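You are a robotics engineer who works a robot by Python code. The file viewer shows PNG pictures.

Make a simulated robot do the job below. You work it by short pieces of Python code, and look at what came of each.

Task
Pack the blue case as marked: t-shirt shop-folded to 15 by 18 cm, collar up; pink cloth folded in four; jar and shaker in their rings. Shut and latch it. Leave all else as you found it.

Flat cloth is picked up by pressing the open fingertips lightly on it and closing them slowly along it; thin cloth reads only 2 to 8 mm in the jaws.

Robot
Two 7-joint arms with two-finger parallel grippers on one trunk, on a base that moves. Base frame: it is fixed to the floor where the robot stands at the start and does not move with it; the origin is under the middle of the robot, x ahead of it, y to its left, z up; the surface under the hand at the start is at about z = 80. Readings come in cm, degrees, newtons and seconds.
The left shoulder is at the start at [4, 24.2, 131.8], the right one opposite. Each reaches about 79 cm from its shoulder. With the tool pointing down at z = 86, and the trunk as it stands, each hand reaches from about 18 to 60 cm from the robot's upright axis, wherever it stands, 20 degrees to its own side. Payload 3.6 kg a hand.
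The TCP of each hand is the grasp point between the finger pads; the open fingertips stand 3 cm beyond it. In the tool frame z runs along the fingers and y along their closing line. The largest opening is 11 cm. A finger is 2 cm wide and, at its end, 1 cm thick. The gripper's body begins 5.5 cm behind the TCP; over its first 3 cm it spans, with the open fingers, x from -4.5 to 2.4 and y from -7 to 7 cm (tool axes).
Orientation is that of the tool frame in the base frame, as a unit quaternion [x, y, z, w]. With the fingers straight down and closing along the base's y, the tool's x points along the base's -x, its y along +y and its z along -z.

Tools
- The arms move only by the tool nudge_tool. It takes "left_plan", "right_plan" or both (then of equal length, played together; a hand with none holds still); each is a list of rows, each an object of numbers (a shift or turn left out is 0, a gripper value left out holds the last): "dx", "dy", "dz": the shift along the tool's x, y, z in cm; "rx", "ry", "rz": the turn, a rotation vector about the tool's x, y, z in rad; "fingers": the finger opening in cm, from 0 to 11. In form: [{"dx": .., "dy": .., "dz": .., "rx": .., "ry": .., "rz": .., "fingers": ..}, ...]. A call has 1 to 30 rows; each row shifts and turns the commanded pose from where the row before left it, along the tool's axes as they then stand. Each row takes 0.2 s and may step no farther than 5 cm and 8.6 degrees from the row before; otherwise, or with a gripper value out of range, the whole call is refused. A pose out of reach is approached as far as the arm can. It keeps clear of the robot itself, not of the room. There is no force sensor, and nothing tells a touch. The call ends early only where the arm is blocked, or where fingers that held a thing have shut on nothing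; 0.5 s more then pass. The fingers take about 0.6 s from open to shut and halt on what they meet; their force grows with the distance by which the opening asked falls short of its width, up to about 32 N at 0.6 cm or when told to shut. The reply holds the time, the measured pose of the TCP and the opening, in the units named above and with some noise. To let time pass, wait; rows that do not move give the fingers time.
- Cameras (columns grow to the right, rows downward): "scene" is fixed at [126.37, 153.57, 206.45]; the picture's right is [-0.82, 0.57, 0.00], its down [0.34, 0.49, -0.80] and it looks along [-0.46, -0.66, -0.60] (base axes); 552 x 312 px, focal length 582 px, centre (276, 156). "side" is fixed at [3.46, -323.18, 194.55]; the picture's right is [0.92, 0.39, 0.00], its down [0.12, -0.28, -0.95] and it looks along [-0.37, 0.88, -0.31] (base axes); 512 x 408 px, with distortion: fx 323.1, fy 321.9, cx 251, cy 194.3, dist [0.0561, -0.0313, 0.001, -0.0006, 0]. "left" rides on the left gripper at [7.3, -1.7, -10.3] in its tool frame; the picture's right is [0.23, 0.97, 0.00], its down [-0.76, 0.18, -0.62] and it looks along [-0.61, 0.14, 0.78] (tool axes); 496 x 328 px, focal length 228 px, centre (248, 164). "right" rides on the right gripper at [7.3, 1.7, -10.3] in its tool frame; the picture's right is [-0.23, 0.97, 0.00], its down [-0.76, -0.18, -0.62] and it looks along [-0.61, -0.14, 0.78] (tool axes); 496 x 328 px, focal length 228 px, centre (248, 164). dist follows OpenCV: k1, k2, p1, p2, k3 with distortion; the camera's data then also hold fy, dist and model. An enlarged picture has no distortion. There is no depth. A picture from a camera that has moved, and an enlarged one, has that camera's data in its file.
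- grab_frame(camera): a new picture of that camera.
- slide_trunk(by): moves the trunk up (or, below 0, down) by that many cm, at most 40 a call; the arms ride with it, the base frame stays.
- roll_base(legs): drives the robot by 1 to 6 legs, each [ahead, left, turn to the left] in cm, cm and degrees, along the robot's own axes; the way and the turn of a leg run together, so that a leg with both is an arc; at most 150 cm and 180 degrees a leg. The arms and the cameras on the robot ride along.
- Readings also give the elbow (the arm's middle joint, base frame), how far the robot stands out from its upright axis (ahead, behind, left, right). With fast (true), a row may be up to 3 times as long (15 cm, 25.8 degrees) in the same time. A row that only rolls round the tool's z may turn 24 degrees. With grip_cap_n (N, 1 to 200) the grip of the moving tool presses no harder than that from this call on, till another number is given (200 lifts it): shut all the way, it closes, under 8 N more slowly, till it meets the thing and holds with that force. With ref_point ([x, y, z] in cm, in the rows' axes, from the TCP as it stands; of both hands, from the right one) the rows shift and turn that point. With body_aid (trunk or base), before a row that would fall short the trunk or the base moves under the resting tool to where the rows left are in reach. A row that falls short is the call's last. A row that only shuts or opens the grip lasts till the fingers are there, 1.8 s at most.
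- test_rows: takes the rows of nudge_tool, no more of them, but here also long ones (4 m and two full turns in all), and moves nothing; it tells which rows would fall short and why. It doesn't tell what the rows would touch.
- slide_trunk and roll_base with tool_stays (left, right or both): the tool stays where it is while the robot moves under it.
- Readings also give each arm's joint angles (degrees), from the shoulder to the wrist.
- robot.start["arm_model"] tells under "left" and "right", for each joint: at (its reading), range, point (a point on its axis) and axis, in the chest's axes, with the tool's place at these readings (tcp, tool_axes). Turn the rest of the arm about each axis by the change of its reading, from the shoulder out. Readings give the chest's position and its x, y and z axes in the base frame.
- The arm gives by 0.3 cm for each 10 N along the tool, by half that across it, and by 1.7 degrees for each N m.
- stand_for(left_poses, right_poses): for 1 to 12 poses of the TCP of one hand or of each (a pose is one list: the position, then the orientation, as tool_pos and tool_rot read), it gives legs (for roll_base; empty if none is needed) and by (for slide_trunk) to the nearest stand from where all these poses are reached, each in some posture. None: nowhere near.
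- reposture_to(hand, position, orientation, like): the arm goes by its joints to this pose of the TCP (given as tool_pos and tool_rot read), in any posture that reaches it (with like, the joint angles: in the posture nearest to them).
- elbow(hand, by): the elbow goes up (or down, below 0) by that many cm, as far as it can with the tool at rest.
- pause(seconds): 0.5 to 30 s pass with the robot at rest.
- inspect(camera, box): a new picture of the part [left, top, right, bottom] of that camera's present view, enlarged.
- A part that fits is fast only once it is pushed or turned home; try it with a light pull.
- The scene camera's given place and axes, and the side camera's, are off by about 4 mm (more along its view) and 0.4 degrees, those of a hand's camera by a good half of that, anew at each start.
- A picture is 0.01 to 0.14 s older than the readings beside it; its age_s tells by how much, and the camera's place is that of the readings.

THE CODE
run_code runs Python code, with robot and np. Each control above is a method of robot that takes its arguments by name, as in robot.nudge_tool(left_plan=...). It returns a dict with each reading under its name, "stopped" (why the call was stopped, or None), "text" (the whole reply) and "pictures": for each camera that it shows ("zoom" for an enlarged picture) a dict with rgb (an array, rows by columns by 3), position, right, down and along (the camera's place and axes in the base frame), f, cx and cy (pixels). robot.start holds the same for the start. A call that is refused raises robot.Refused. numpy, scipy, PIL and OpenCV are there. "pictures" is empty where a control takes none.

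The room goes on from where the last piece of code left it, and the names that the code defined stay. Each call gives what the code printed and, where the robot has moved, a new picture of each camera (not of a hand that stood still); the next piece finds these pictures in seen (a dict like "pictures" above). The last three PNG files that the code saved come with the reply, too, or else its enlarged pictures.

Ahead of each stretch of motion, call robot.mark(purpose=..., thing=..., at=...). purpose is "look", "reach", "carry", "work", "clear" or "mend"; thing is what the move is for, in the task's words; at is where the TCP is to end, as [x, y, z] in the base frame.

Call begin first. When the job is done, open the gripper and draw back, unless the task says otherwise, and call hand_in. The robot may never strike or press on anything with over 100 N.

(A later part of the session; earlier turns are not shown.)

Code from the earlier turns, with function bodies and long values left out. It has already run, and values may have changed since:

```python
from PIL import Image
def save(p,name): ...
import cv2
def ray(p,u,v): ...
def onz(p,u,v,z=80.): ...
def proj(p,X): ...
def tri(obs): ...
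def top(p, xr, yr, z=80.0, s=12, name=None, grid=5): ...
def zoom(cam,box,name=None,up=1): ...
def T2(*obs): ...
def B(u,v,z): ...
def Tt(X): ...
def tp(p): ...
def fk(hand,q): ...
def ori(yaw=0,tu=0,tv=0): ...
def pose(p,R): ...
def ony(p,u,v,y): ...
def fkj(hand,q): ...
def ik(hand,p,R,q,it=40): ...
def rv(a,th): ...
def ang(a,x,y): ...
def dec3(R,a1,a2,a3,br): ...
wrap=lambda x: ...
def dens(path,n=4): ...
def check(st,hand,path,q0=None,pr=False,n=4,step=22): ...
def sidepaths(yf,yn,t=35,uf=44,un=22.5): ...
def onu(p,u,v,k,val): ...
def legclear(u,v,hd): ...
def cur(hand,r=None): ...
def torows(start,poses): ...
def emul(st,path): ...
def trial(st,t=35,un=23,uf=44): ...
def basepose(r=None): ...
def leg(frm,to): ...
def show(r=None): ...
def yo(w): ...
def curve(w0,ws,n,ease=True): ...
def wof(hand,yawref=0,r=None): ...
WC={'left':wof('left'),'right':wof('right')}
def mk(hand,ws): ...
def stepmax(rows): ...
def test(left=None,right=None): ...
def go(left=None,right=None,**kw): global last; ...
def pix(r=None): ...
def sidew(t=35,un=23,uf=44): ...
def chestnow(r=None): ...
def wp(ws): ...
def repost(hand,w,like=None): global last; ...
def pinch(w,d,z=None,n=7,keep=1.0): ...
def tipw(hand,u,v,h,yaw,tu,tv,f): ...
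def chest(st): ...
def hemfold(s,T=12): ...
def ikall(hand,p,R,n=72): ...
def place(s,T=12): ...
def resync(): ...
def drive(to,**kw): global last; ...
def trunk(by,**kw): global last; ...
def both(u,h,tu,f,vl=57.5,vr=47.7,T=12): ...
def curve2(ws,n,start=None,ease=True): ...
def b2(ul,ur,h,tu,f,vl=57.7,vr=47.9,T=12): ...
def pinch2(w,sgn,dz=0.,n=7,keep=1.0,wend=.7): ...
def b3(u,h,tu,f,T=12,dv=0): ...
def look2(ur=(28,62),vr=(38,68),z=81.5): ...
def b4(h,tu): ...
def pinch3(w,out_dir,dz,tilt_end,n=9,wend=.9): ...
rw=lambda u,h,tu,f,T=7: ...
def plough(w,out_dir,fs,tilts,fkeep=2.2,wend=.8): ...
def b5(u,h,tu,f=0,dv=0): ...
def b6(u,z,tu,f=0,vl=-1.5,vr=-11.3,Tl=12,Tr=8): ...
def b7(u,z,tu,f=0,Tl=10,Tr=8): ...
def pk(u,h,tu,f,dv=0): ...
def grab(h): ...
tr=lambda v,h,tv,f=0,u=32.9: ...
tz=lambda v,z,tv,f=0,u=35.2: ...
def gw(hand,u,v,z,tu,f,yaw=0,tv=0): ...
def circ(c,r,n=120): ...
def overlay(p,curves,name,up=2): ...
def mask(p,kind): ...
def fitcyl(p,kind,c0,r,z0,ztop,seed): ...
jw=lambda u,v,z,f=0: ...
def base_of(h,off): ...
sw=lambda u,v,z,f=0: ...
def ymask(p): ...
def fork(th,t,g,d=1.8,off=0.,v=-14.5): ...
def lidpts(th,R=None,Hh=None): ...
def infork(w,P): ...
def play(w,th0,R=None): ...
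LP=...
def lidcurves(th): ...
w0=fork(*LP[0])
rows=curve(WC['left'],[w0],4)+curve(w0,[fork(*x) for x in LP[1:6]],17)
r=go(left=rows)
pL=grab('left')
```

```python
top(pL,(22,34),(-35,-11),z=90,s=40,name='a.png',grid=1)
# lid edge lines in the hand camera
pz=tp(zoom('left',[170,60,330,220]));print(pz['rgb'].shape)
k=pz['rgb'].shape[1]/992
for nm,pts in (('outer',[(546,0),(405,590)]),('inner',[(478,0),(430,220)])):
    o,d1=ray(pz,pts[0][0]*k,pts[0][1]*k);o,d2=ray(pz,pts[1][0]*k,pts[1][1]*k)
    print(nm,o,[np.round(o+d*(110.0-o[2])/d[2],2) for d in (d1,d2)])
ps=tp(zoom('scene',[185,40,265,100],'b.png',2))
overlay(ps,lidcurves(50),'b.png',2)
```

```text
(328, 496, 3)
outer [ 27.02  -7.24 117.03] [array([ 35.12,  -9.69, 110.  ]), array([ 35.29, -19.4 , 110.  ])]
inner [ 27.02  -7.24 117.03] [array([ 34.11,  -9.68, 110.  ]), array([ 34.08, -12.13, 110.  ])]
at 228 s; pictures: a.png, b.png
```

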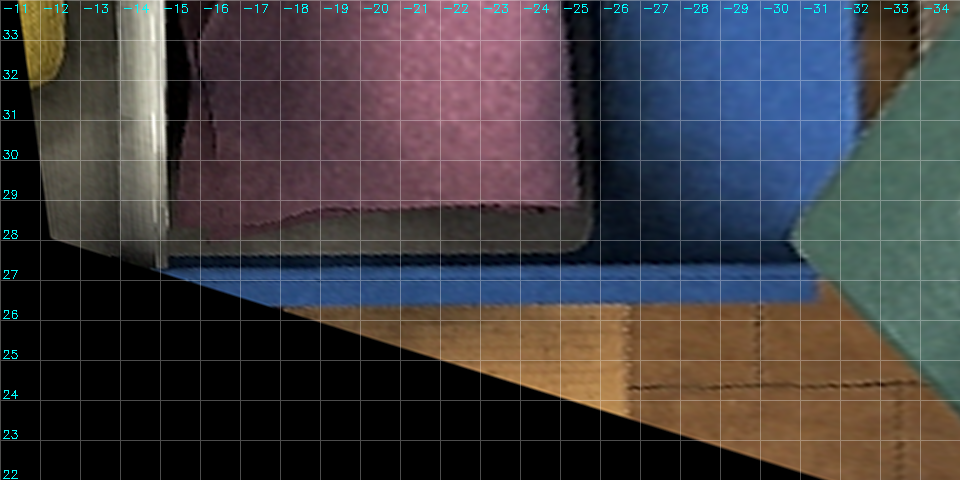

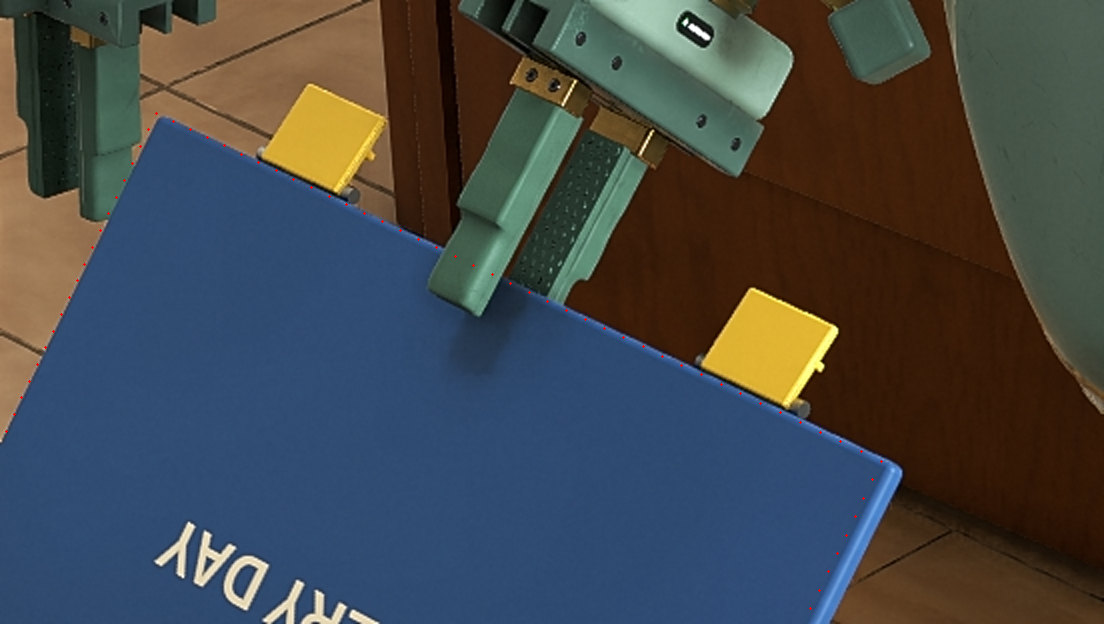

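```python
def fk(pu,pz,t,g,v=-14.5):
    t_=np.radians(t);f=np.array([np.sin(t_),-np.cos(t_)]);n=np.array([np.cos(t_),np.sin(t_)])
    p=np.array([pu,pz])-3*f+g/2*n;return [p[0],v,p[1],-90,-t,0,g]
a=[fork(35,45,2.4,2.2,-.5),fork(20,47,2.8,2.0,-.8),fork(10,49,3.0,1.7,-1.0),fk(27.5,91.4,50,3.0)]
b=[fk(26.7,91.15,50,3.0),fk(25.6,90.7,50,3.0)]
robot.mark(purpose='work',thing='lid of the blue case',at=list(B(*b[-1][:3])))
rows=curve(WC['left'],a,15)+curve(a[-1],b,5)
print(np.round(a+b,1));test(left=rows)
r=go(left=rows);show()
pL=grab('left')
overlay(pL,lidcurves(0),'a.png',2)
overlay(tp(zoom('scene',[160,50,300,180])),lidcurves(0),'b.png',1.8)
zoom('side',[400,185,450,228],'c.png',2)
```

```text
[[ 31.  -14.5 105.9 -90.  -45.    0.    2.4]
 [ 28.  -14.5 100.4 -90.  -47.    0.    2.8]
 [ 26.7 -14.5  96.4 -90.  -49.    0.    3. ]
 [ 26.2 -14.5  94.5 -90.  -50.    0.    3. ]
 [ 25.4 -14.5  94.2 -90.  -50.    0.    3. ]
 [ 24.3 -14.5  93.8 -90.  -50.    0.    3. ]]
[array([1.5, 0.6])] every row is in reach
left asked [ 24.27 -14.5   93.78 -90.   -50.     0.     3.  ] got [ 24.29 -14.47  93.79 -90.17 -49.94   0.02   3.01]
left [ 24.29 -14.47  93.79] z [ 0.77 -0.   -0.64] x [0. 1. 0.] w 3.01 [90.5, 15.2, -117.0, 128.4, 65.9, -122.8, 74.8]
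right [ 28.99 -47.26 101.02] z [ 0.09  0.   -1.  ] x [-1.   -0.   -0.09] w 2.0 [91.4, 59.4, -84.4, 113.7, 117.9, -107.6, 88.0]
base [-16.57 -19.2   -0.5 ] chest z 121.12 t 232.0 stopped None
at 232 s; pictures: scene, left, side, a.png, b.png, c.png
```

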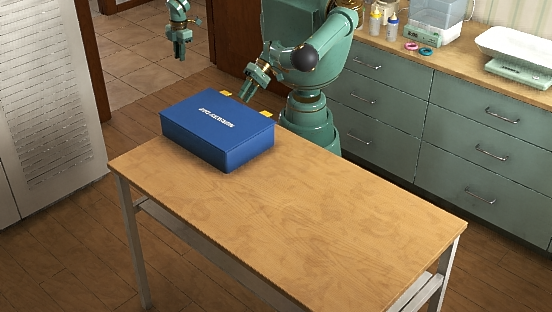

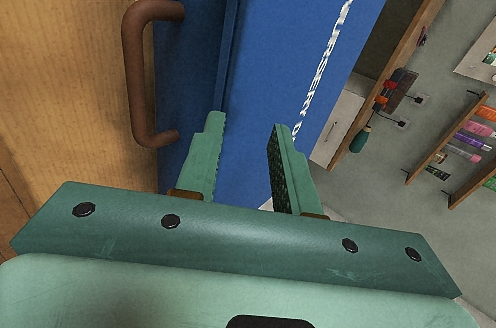

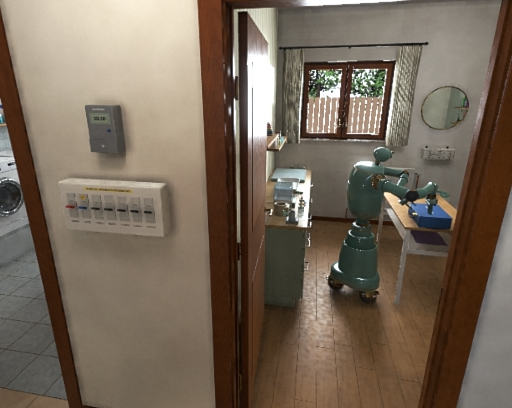

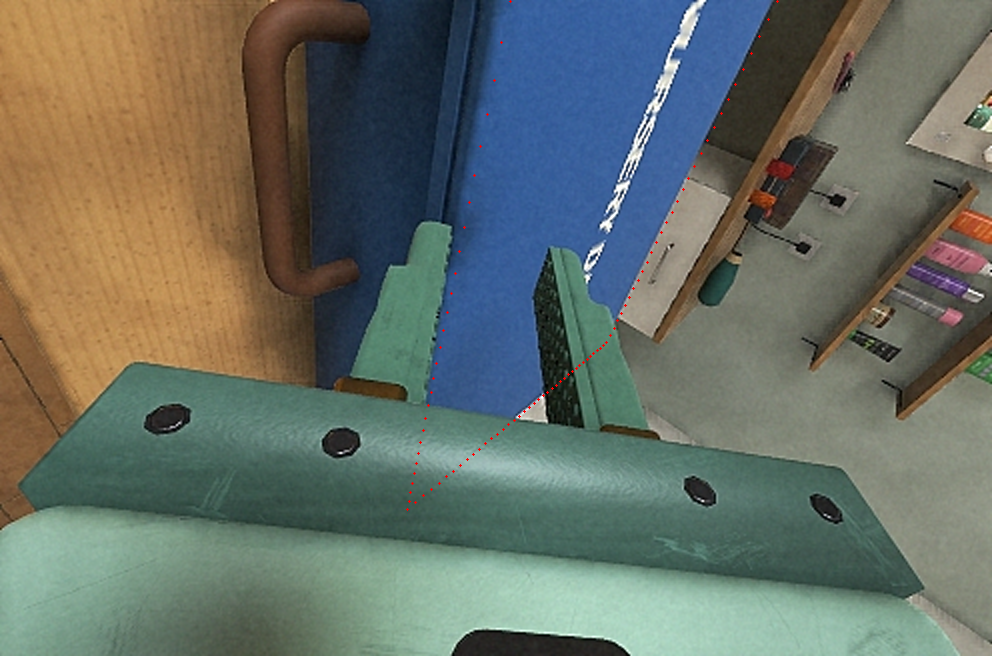

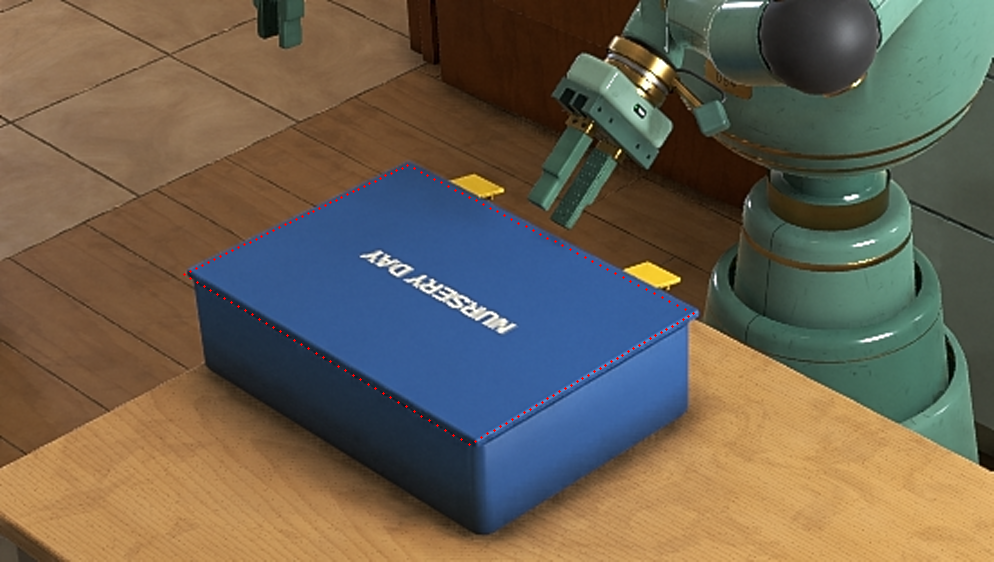

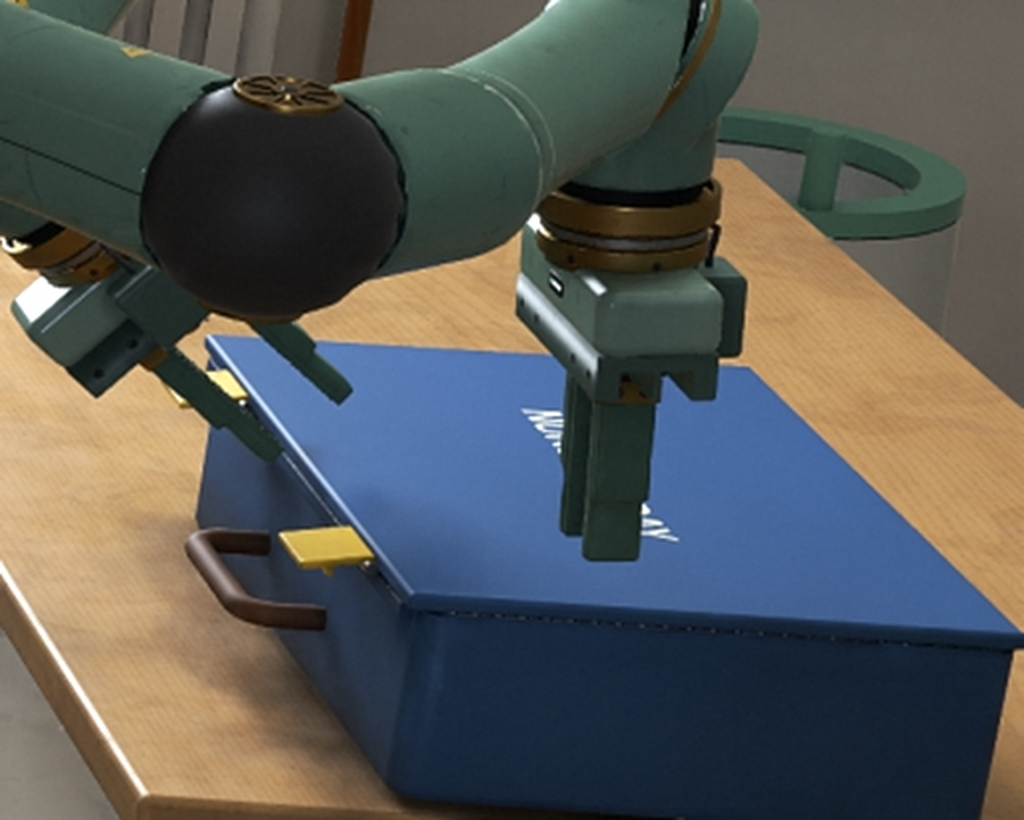

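```python
S1=tp(zoom('scene',[212,78,284,122],'a.png',2))
S2=tp(zoom('side',[405,199,427,217],'b.png',2))
print(S1['rgb'].shape,S2['rgb'].shape)
zoom('left',[170,0,290,120],'c.png',2)
```

```text
(312, 552, 3) (410, 512, 3)
at 232 s; pictures: a.png, b.png, c.png
```

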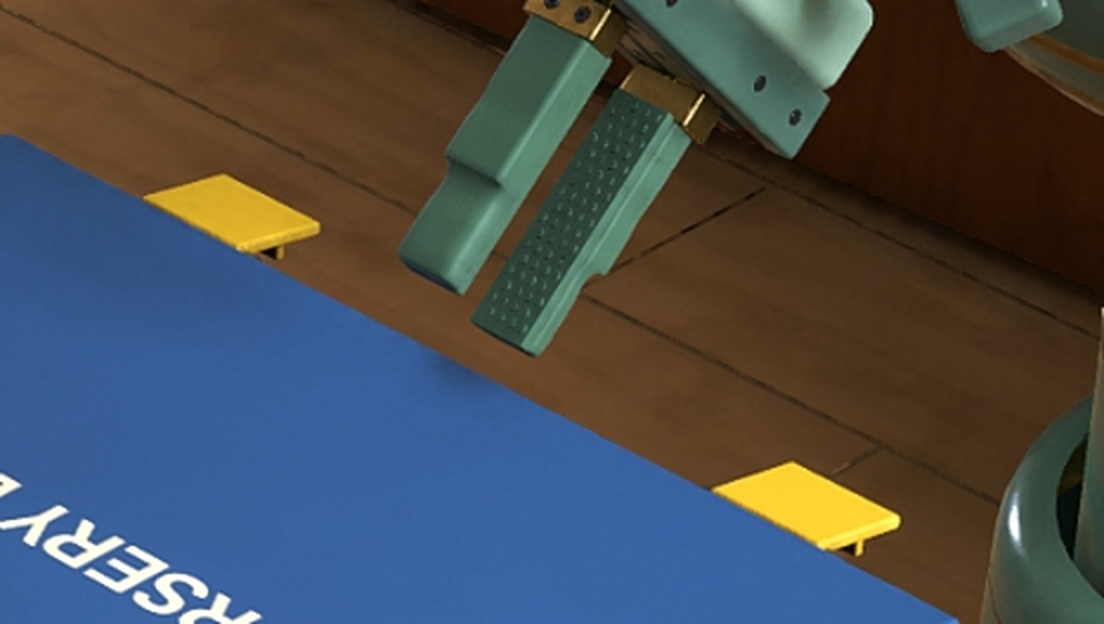

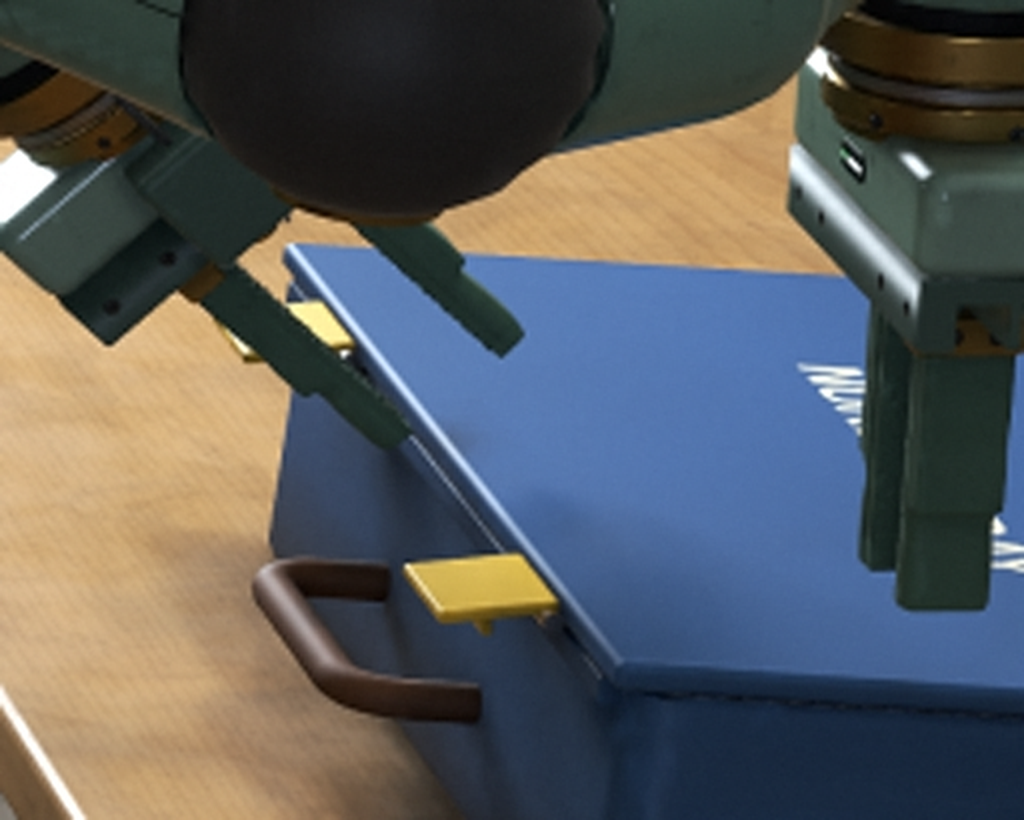

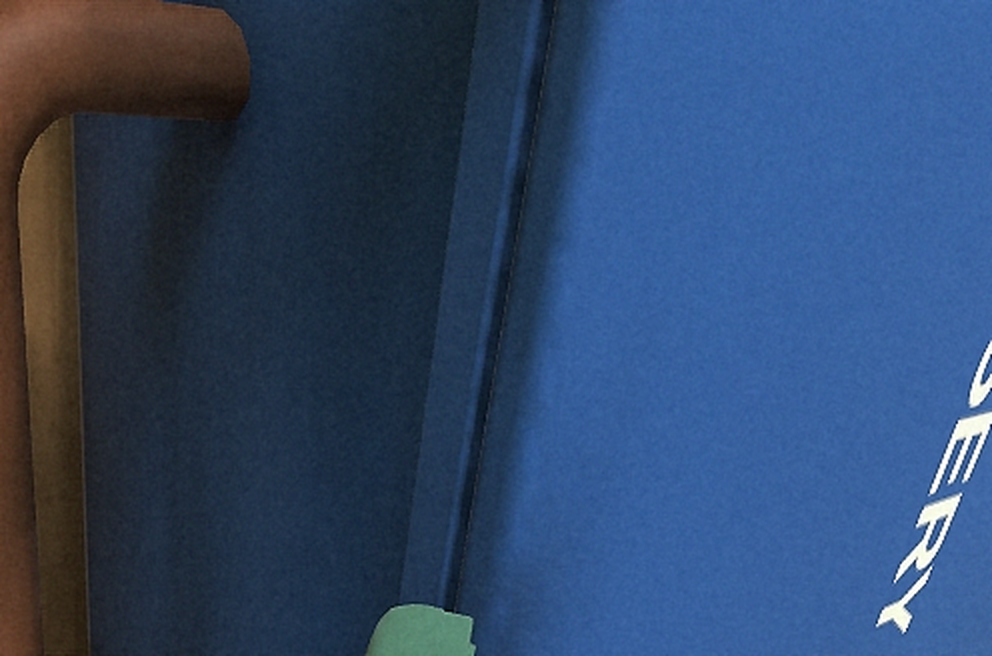

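```python
def T2(a,b): 
    X,e=tri([(S1,a[0]/2,a[1]/2),(S2,b[0]/2,b[1]/2)]);return np.round(X,2),e
print('R tab far(-v) tip corner',T2((222,174),(440,612)))
print('R tab near(+v) tip corner',T2((320,224),(404,565)))
print('R tab -v root',T2((142,198),(558,602)))
print('R tab +v root',T2((238,248),(521,554)))
print('L tab -v tip',T2((792,462),(243,354)))
print('lower finger pad tip, -v corner',T2((472,322),(412,432)))
print('upper finger outer tip, -v corner',T2((400,250),(525,335)))
p,R=cur('left');g=1.5
print('expected lower pad -v corner',p+3*R[:,2]-1*R[:,0]-g*R[:,1]*np.sign(R[0,1]),'upper outer',p+3*R[:,2]-1*R[:,0]+(g+1)*R[:,1]*np.sign(R[0,1]))
for q in [(222,174),(320,224),(792,462),(901,516)]: print(q,onz(S1,q[0]/2,q[1]/2,90.4))
```

```text
R tab far(-v) tip corner (array([ 24.05, -26.93,  90.47]), [array([-5.7,  3.1]), array([-6. , -3.6])])
R tab near(+v) tip corner (array([ 24.05, -22.99,  90.43]), [array([-6.1,  3.4]), array([-6.3, -3.8])])
R tab -v root (array([ 27.09, -26.88,  91.  ]), [array([-6.4,  3.4]), array([-6.7, -3.8])])
R tab +v root (array([ 27.11, -22.97,  91.  ]), [array([-6.4,  3.5]), array([-6.5, -3.8])])
L tab -v tip (array([23.96, -4.92, 90.5 ]), [array([-5.2,  3.2]), array([-4.8, -3.2])])
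lower finger pad tip, -v corner (array([ 26.16, -14.72,  91.68]), [array([-5.8,  3.3]), array([-5.6, -3.5])])
upper finger outer tip, -v corner (array([ 28.73, -14.72,  94.96]), [array([-7.2,  4.2]), array([-7. , -4.3])])
expected lower pad -v corner [ 25.62 -15.47  90.71] upper outer [ 28.2  -15.48  93.77]
(222, 174) [ 23.52 -27.06  90.4 ]
(320, 224) [ 23.53 -23.09  90.4 ]
(792, 462) [23.43 -5.08 90.4 ]
(901, 516) [23.38 -1.17 90.4 ]
at 232 s; pictures: none, as the robot has not moved
```

```python
off=np.array([.53,.75,1.05])
X,e=T2((8,136),(624,660));print('lid corner',X-off,e)
pz=tp(zoom('left',[170,0,290,120]));k=pz['rgb'].shape[1]/992
for nm,pts in (('lid top edge',[(600,0),(510,560)]),('lid bottom',[(553,0),(457,600)]),('lip top front',[(525,0),(442,600)]),('lip bottom',[(477,0),(400,600)]),('wall foot',[(73,130),(88,640)])):
    o,d1=ray(pz,pts[0][0]*k,pts[0][1]*k);o,d2=ray(pz,pts[1][0]*k,pts[1][1]*k)
    print(nm,[np.round(o+d*(26.4-o[0])/d[0],2) for d in (d1,d2)])
print(o,onz(pz,80*k,400*k,80))
def cw(cu,cz,t,v,yaw,tv=0,g=0):
    "upper front edge of the shut fingertips at (cu,v,cz), hand leaning t toward the robot"
    R=ori(yaw,-t,tv);n=R[:,1]*np.sign(R[0,1]);p=np.array([cu,v,cz])-n*(1+g/2)-3*R[:,2]
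    return [*p,yaw,-t,tv,g]
HL=np.array([26.45,89.6])
def arc(phi,r=2.2,h=.3):
    a=np.radians(phi);return HL+r*np.array([-np.cos(a),-np.sin(a)])+h*np.array([-np.sin(a),np.cos(a)])
st=(*basepose(),-11)
for t in (20,25,30,35):
  for tv in (0,8):
    pr_=[cw(24.3,93,t,-25.7,90,-tv)]+[cw(*arc(f),t,-25.7,90,-tv) for f in (0,45,90)]
    pl_=[cw(24.3,93,t,-3.7,-90,tv)]+[cw(*arc(f),t,-3.7,-90,tv) for f in (0,45,90)]
    print(t,tv,check(st,'right',wp([WC['right']]+pr_)),check(st,'left',wp([WC['left'],cw(31,92,t,-11,-90,tv)]+pl_)))
```

```text
lid corner [ 26.98 -32.63  90.13] [array([-5.9,  3. ]), array([-6.4, -3.5])]
lid top edge [array([26.4 , -7.86, 90.21]), array([ 26.4 , -13.41,  90.45])]
lid bottom [array([26.4 , -7.98, 89.64]), array([ 26.4 , -14.29,  89.74])]
lip top front [array([26.4 , -8.06, 89.29]), array([ 26.4, -14.4,  89.5])]
lip bottom [array([26.4 , -8.19, 88.66]), array([ 26.4 , -14.75,  88.78])]
wall foot [array([ 26.4 , -11.16,  81.54]), array([ 26.4 , -19.02,  81.6 ])]
[15.27 -7.19 99.28] [ 27.37 -15.52  80.  ]
20 0 15.8 6.8
20 8 13.2 5.3
25 0 13.6 3.9
25 8 10.6 2.4
30 0 11.7 1.5
30 8 8.4 0.0
35 0 10.0 -92
35 8 6.7 -92
at 232 s; pictures: 365_zoom.png
```

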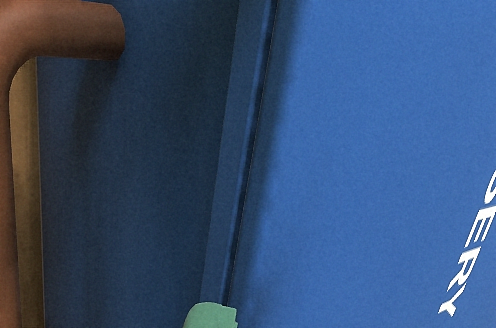

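```python
holdL=cw(31,90.5,22,-11,-90,0)
preR=cw(24.3,92.3,22,-25.7,90,-5)
rl=curve(WC['left'],[[25.3,-14,96.3,-90,-42,0,2],cw(30.3,93,25,-11.4,-90,0),holdL],15)
rr=curve(WC['right'],[[25,-36,101,55,-15,-3,.7],preR],15)
test(left=rl,right=rr)
robot.mark(purpose='reach',thing='right latch of the blue case',at=list(B(*preR[:3])))
r=go(left=rl,right=rr);show()
pR=grab('right')
def tabc(v0,phi,Hh=None,L=3.1):
    Hh=HL if Hh is None else Hh
    a=np.radians(phi);e=Hh+L*np.array([-np.cos(a),-np.sin(a)]);s=np.linspace(0,1,20)[:,None]
    P=[np.array([Hh[0],v0-2,Hh[1]]),np.array([Hh[0],v0+2,Hh[1]]),np.array([e[0],v0+2,e[1]]),np.array([e[0],v0-2,e[1]])]
    return [(P[i]+(P[(i+1)%4]-P[i])*s,(255,0,0)) for i in range(4)]
ZR=tp(zoom('right',[160,30,340,160]));overlay(ZR,tabc(-25.7,10),'a.png',2)
zoom('side',[400,192,430,217],'b.png',2)
zoom('scene',[190,60,290,130],'c.png',1.8)
```

```text
[array([0.9, 2.6]), array([2.2, 7.1])] every row is in reach
left asked [ 28.95 -11.    92.91 -90.   -22.     0.     0.  ] got [ 28.85 -10.99  93.21 -90.05 -22.09  -0.25   0.  ]
right asked [ 22.25 -25.94  94.7   90.   -22.    -5.     0.  ] got [ 22.18 -25.96  94.74  90.28 -21.97  -4.99   0.  ]
left [ 28.85 -10.99  93.21] z [ 0.38  0.   -0.93] x [-0.  1.  0.] w 0.0 [92.1, 27.7, -103.7, 115.5, 84.5, -94.1, 32.8]
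right [ 22.18 -25.96  94.74] z [ 0.37  0.08 -0.92] x [ 0.02 -1.   -0.08] w 0.0 [78.6, 29.9, -90.1, 129.3, 85.1, -111.0, 43.6]
base [-16.57 -19.2   -0.5 ] chest z 121.12 t 235.9 stopped None
at 236 s; pictures: scene, right, left, side, a.png, b.png, c.png
```

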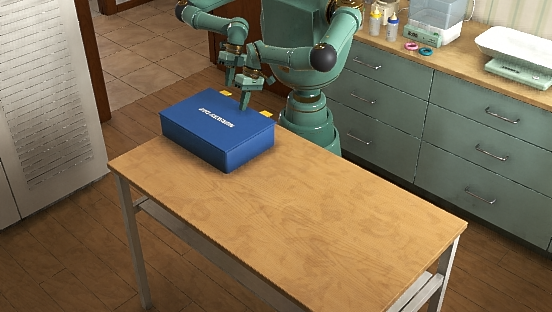

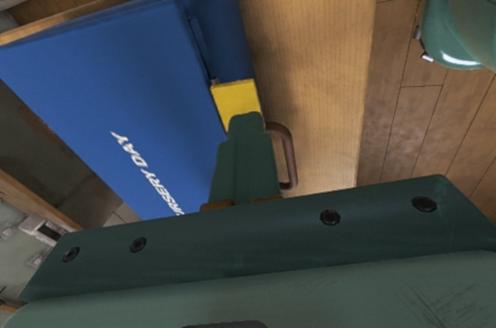

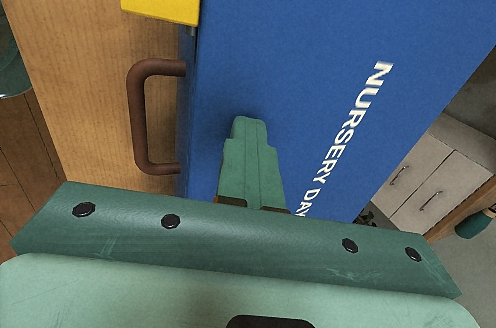

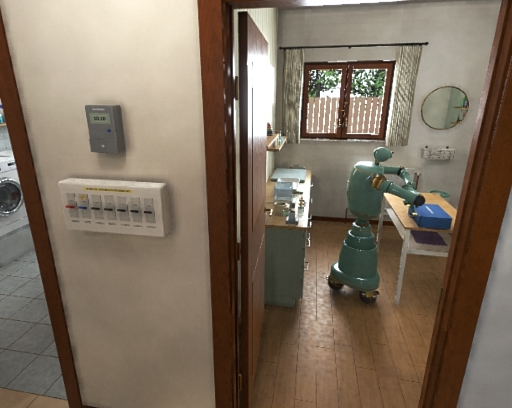

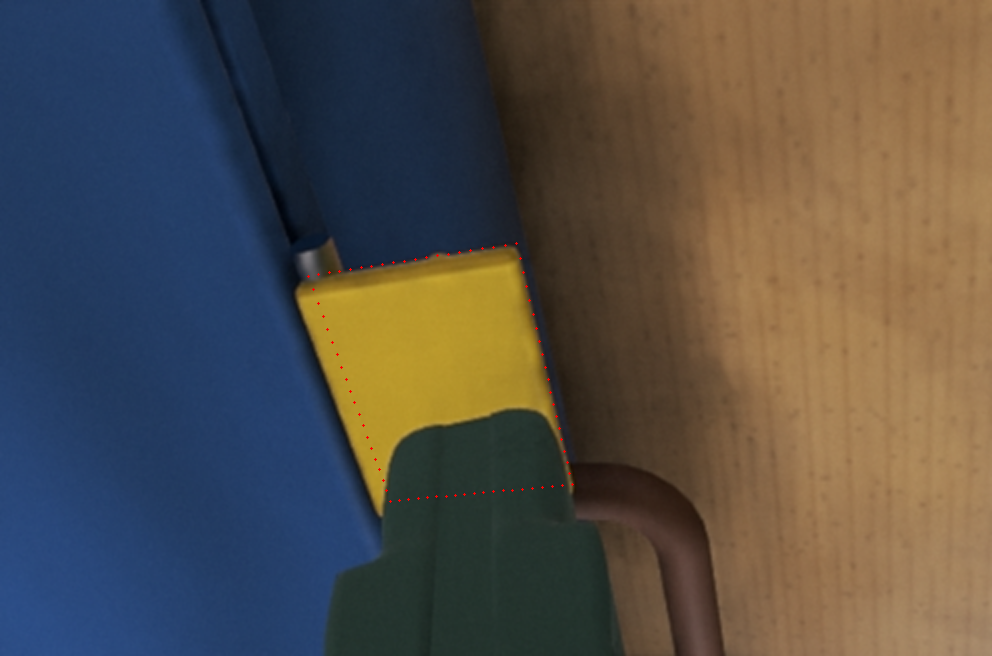

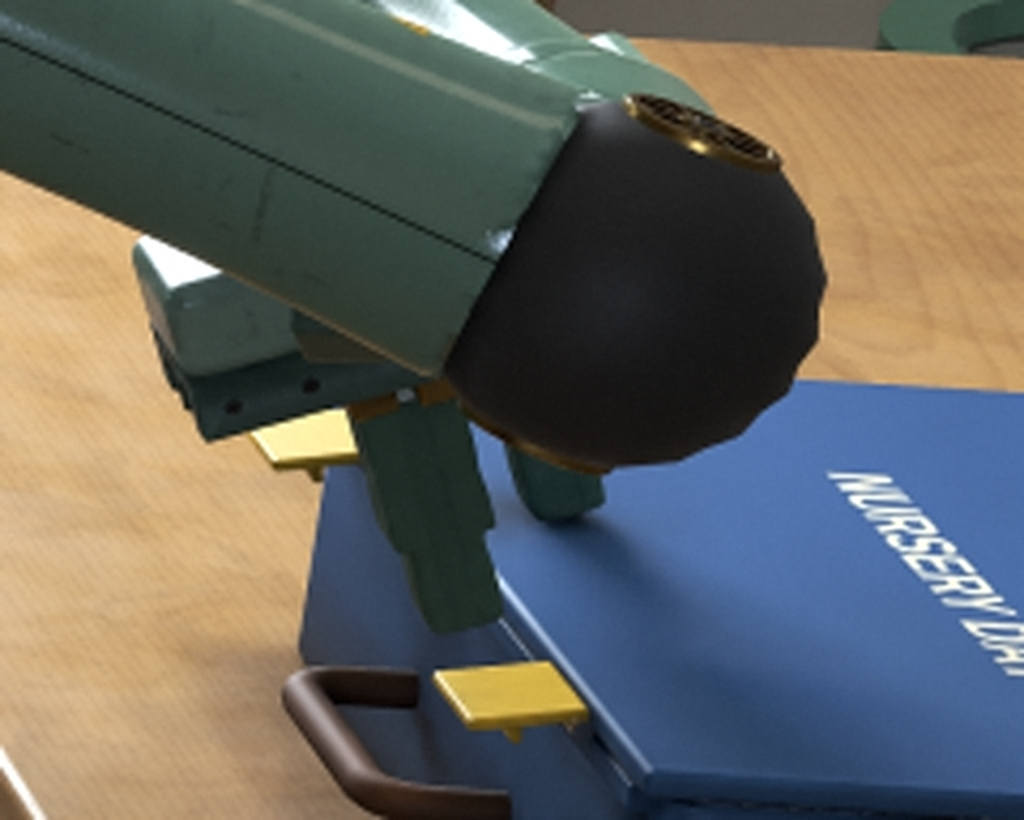

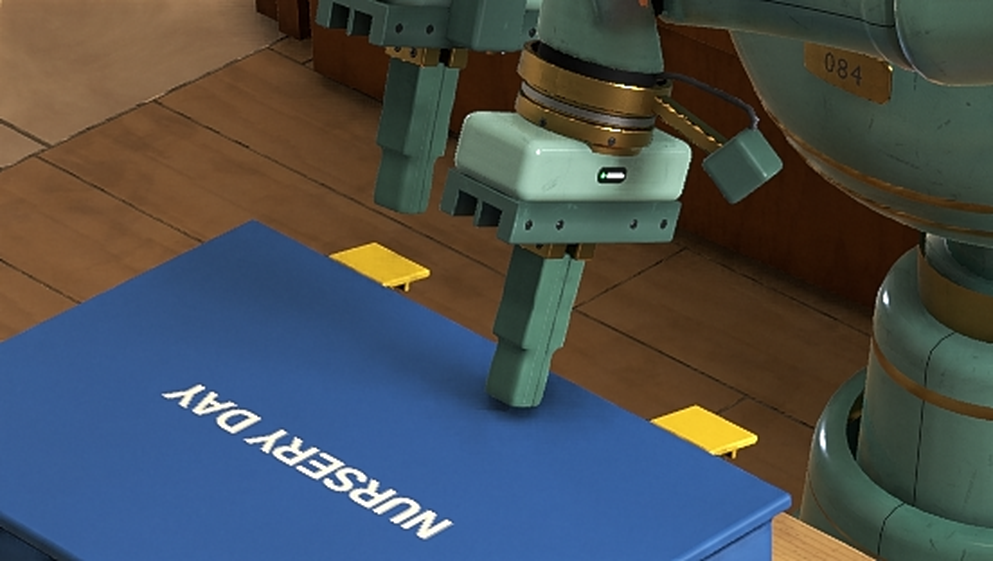

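```python
def latchpath(v,yaw,tv,endu=26.35):
    P=[cw(*arc(f,2.2,.5),22,v,yaw,tv) for f in (0,25,50,70)]+[cw(endu,87.4,22,v,yaw,tv)]
    return P
PR=latchpath(-25.7,90,-5);print(np.round(PR,2))
rr=curve(WC['right'],PR,12)
robot.mark(purpose='work',thing='right latch of the blue case',at=list(B(*PR[-1][:3])))
r=go(right=rr);show()
ZR=tp(zoom('right',[160,30,340,160]));overlay(ZR,tabc(-25.7,90),'a.png',2)
zoom('side',[405,203,423,217],'b.png',2)
zoom('scene',[190,60,290,130],'c.png',1.8)
```

```text
[[ 22.2  -25.94  92.5   90.   -22.    -5.     0.  ]
 [ 22.2  -25.94  91.52  90.   -22.    -5.     0.  ]
 [ 22.6  -25.94  90.63  90.   -22.    -5.     0.  ]
 [ 23.18 -25.94  90.1   90.   -22.    -5.     0.  ]
 [ 24.3  -25.94  89.8   90.   -22.    -5.     0.  ]]
right asked [ 24.3  -25.94  89.8   90.   -22.    -5.     0.  ] got [ 24.07 -25.9   89.79  90.37 -21.75  -5.12   0.  ]
left [ 28.85 -10.99  93.22] z [ 0.38  0.   -0.93] x [-0.  1.  0.] w 0.0 [92.1, 27.7, -103.7, 115.5, 84.4, -94.1, 32.7]
right [ 24.07 -25.9   89.79] z [ 0.37  0.09 -0.92] x [ 0.02 -1.   -0.08] w 0.0 [72.1, 29.8, -91.3, 121.8, 74.7, -103.5, 34.9]
base [-16.57 -19.2   -0.5 ] chest z 121.12 t 238.6 stopped None
at 239 s; pictures: scene, right, side, a.png, b.png, c.png
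```

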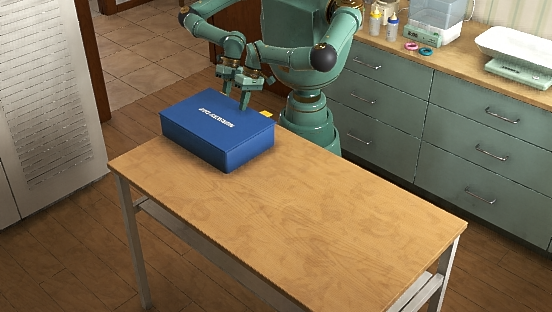

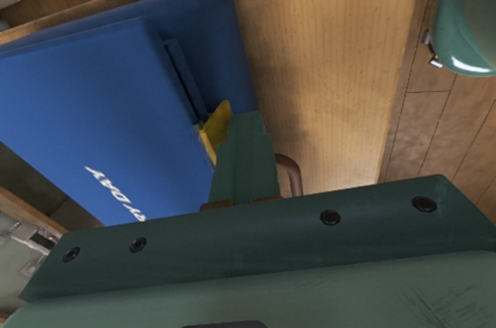

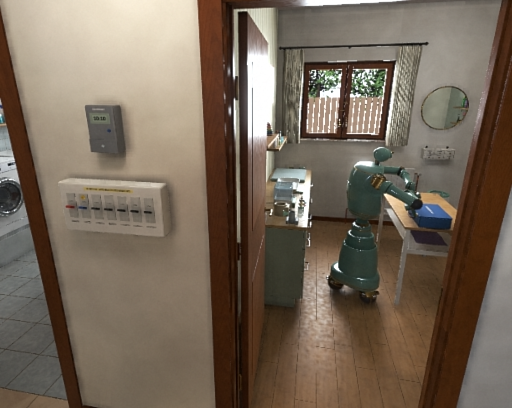

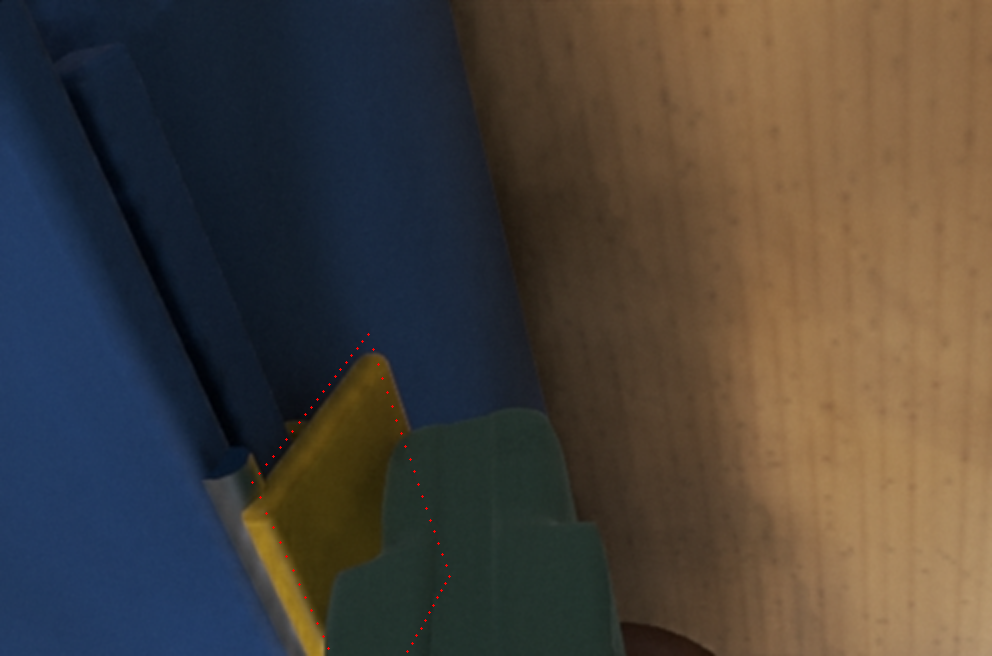

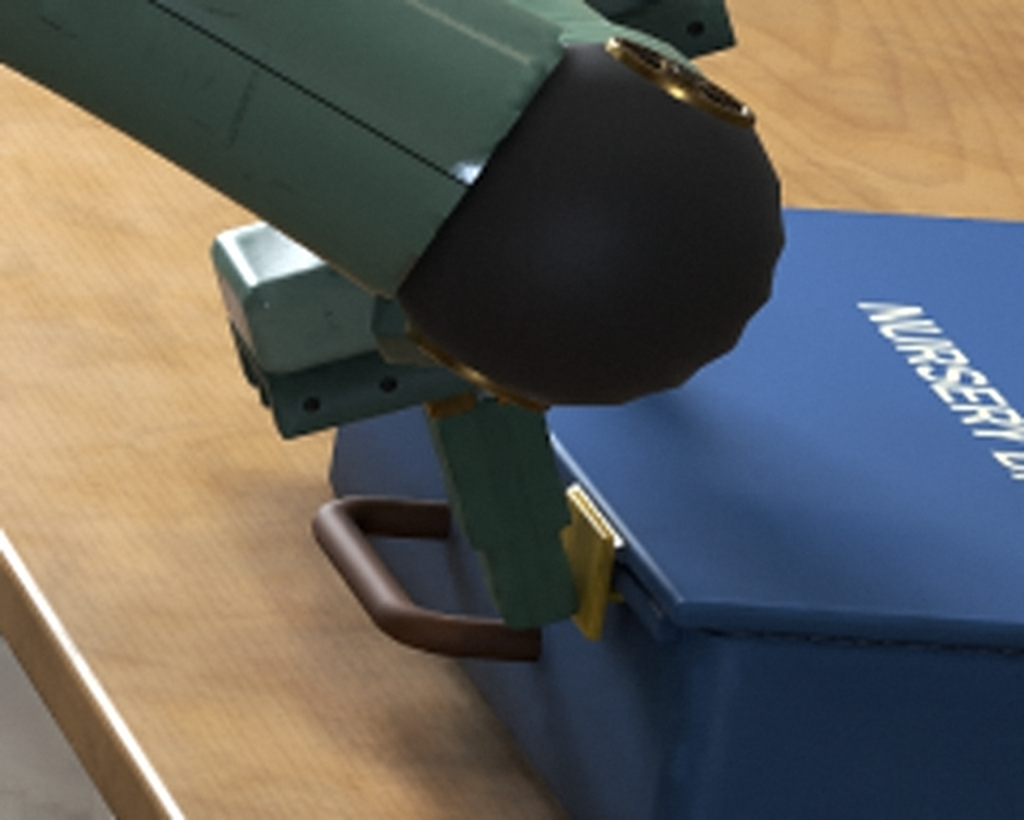

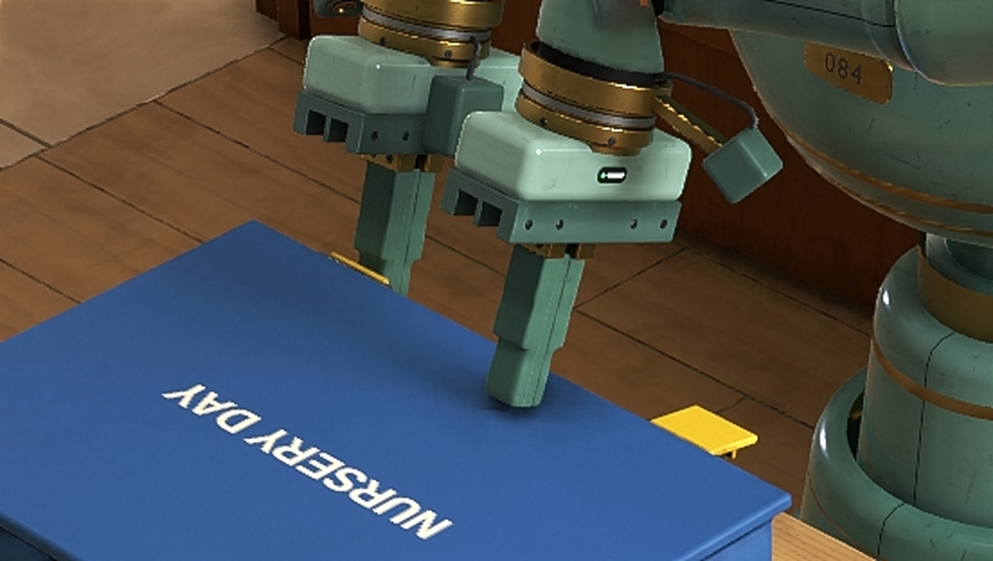

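```python
Z2=tp(zoom('right',[180,85,260,165],'a.png',2.5));print(Z2['rgb'].shape)
# side face (toward the camera) of the tab: lay it out in the u-z plane
def uzview(p,v,ur,zr,s,name):
    us=np.arange(ur[0],ur[1],1/s);zs=np.arange(zr[1],zr[0],-1/s);U,Z=np.meshgrid(us,zs)
    uv=proj(p,np.stack([U,np.full_like(U,v),Z],-1)).astype('float32')
    im=cv2.remap(np.asarray(p['rgb']).astype('uint8'),uv[...,0],uv[...,1],cv2.INTER_CUBIC)
    im=(255*(im/255.)**.6).astype('uint8');ov=im.copy()
    for u in range(ur[0],ur[1]+1): cv2.line(ov,(int((u-ur[0])*s),0),(int((u-ur[0])*s),im.shape[0]),(255,255,255),1);cv2.putText(im,str(u),(int((u-ur[0])*s)+2,12),0,.45,(255,0,0),1)
    for z in range(zr[0],zr[1]+1): cv2.line(ov,(0,int((zr[1]-z)*s)),(im.shape[1],int((zr[1]-z)*s)),(255,255,255),1);cv2.putText(im,str(z),(2,int((zr[1]-z)*s)-2),0,.45,(255,0,0),1)
    Image.fromarray(cv2.addWeighted(im,.75,ov,.25,0)).save(name)
uzview(Z2,-27.7,(23,29),(85,92),100,'b.png')
```

```text
(328, 496, 3)
at 239 s; pictures: a.png, b.png
```

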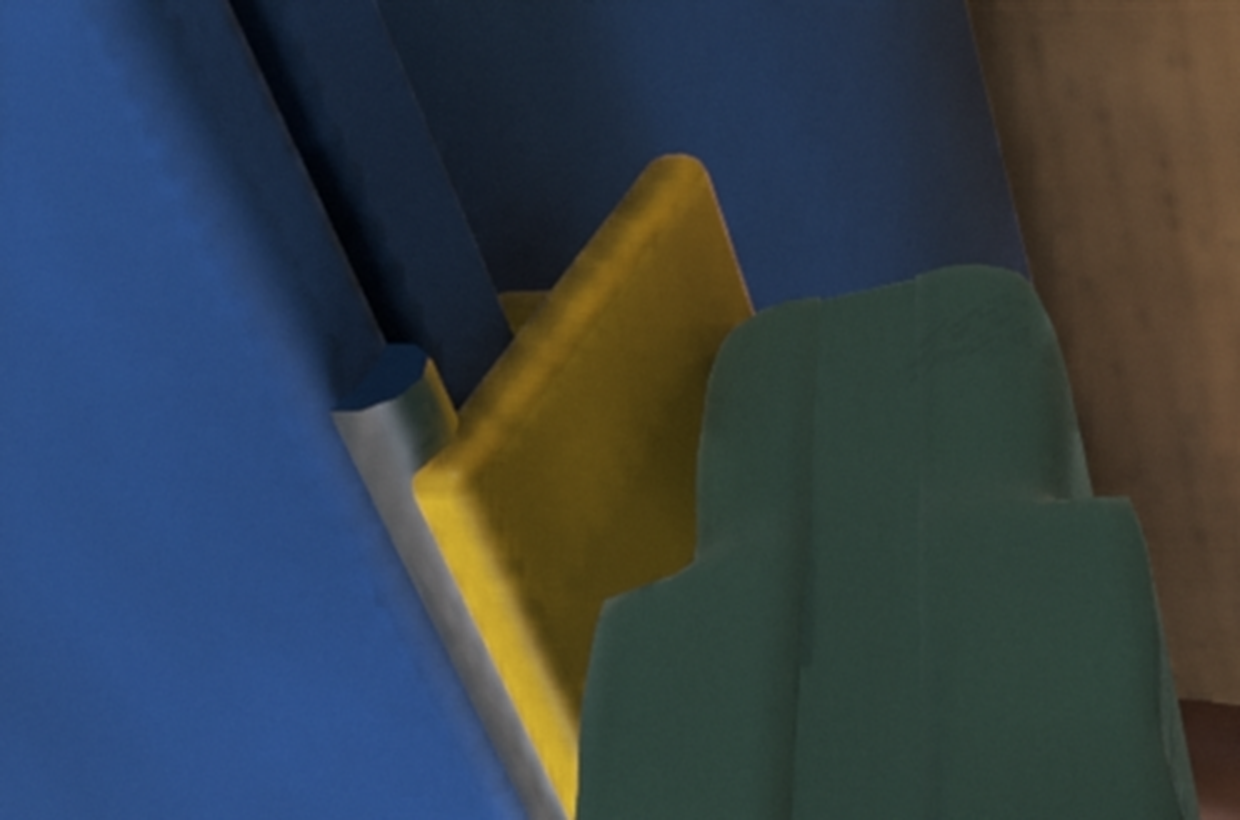

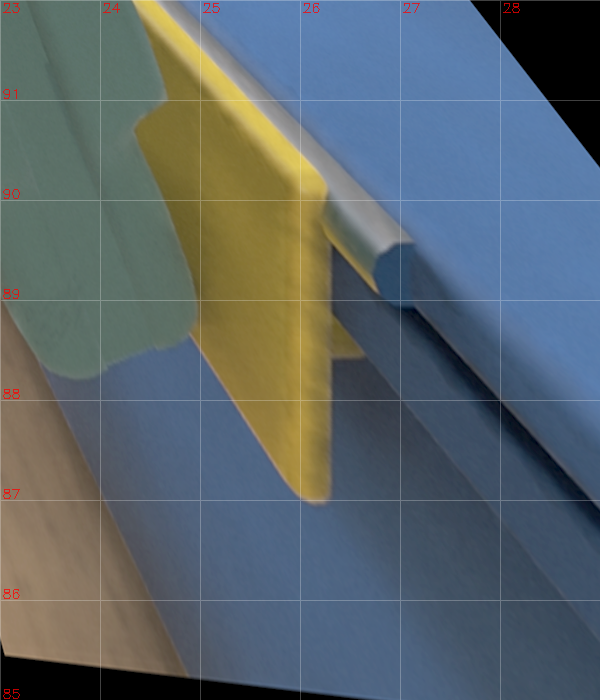

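```python
holdR=cw(31,90.45,22,-22,90,-5)
preL=cw(24.3,92.0,22,-3.7,-90,0)
rr=curve(WC['right'],[cw(24.9,89.0,22,-25.7,90,-5),cw(25.6,92.6,22,-25,90,-5),cw(30.2,92.8,22,-22.5,90,-5),holdR],13)
rl=curve(WC['left'],[cw(30.3,92.8,22,-10.2,-90,0),cw(25.5,93.2,22,-4.6,-90,0),preL],13)
test(left=rl,right=rr)
PL=latchpath(-3.7,-90,0)
robot.mark(purpose='reach',thing='left latch of the blue case',at=list(B(*preL[:3])))
r=go(left=rl,right=rr);show()
ZL=tp(zoom('left',[156,30,336,160]));overlay(ZL,tabc(-3.7,10),'a.png',2)
zoom('side',[403,198,427,217],'b.png',2)
test(left=curve(WC['left'],PL,12))
```

```text
[array([1.2, 0. ]), array([1.5, 0. ])] every row is in reach
left asked [ 22.25  -3.7   94.41 -90.   -22.     0.     0.  ] got [ 22.19  -3.73  94.46 -90.05 -22.17  -0.32   0.  ]
right asked [ 28.95 -22.24  92.85  90.   -22.    -5.     0.  ] got [ 28.93 -22.31  93.16  90.21 -22.23  -5.04   0.  ]
left [22.19 -3.73 94.46] z [ 0.38  0.01 -0.93] x [-0.    1.    0.01] w 0.0 [93.8, 43.6, -107.1, 135.9, 81.4, -97.5, 38.3]
right [ 28.93 -22.31  93.16] z [ 0.38  0.09 -0.92] x [ 0.02 -1.   -0.08] w 0.0 [76.2, 22.3, -86.5, 111.1, 81.2, -104.6, 30.3]
base [-16.57 -19.21  -0.5 ] chest z 121.18 t 241.7 stopped None
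[array([0.6, 0. ])] every row is in reach
at 242 s; pictures: scene, right, left, side, a.png, b.png
```

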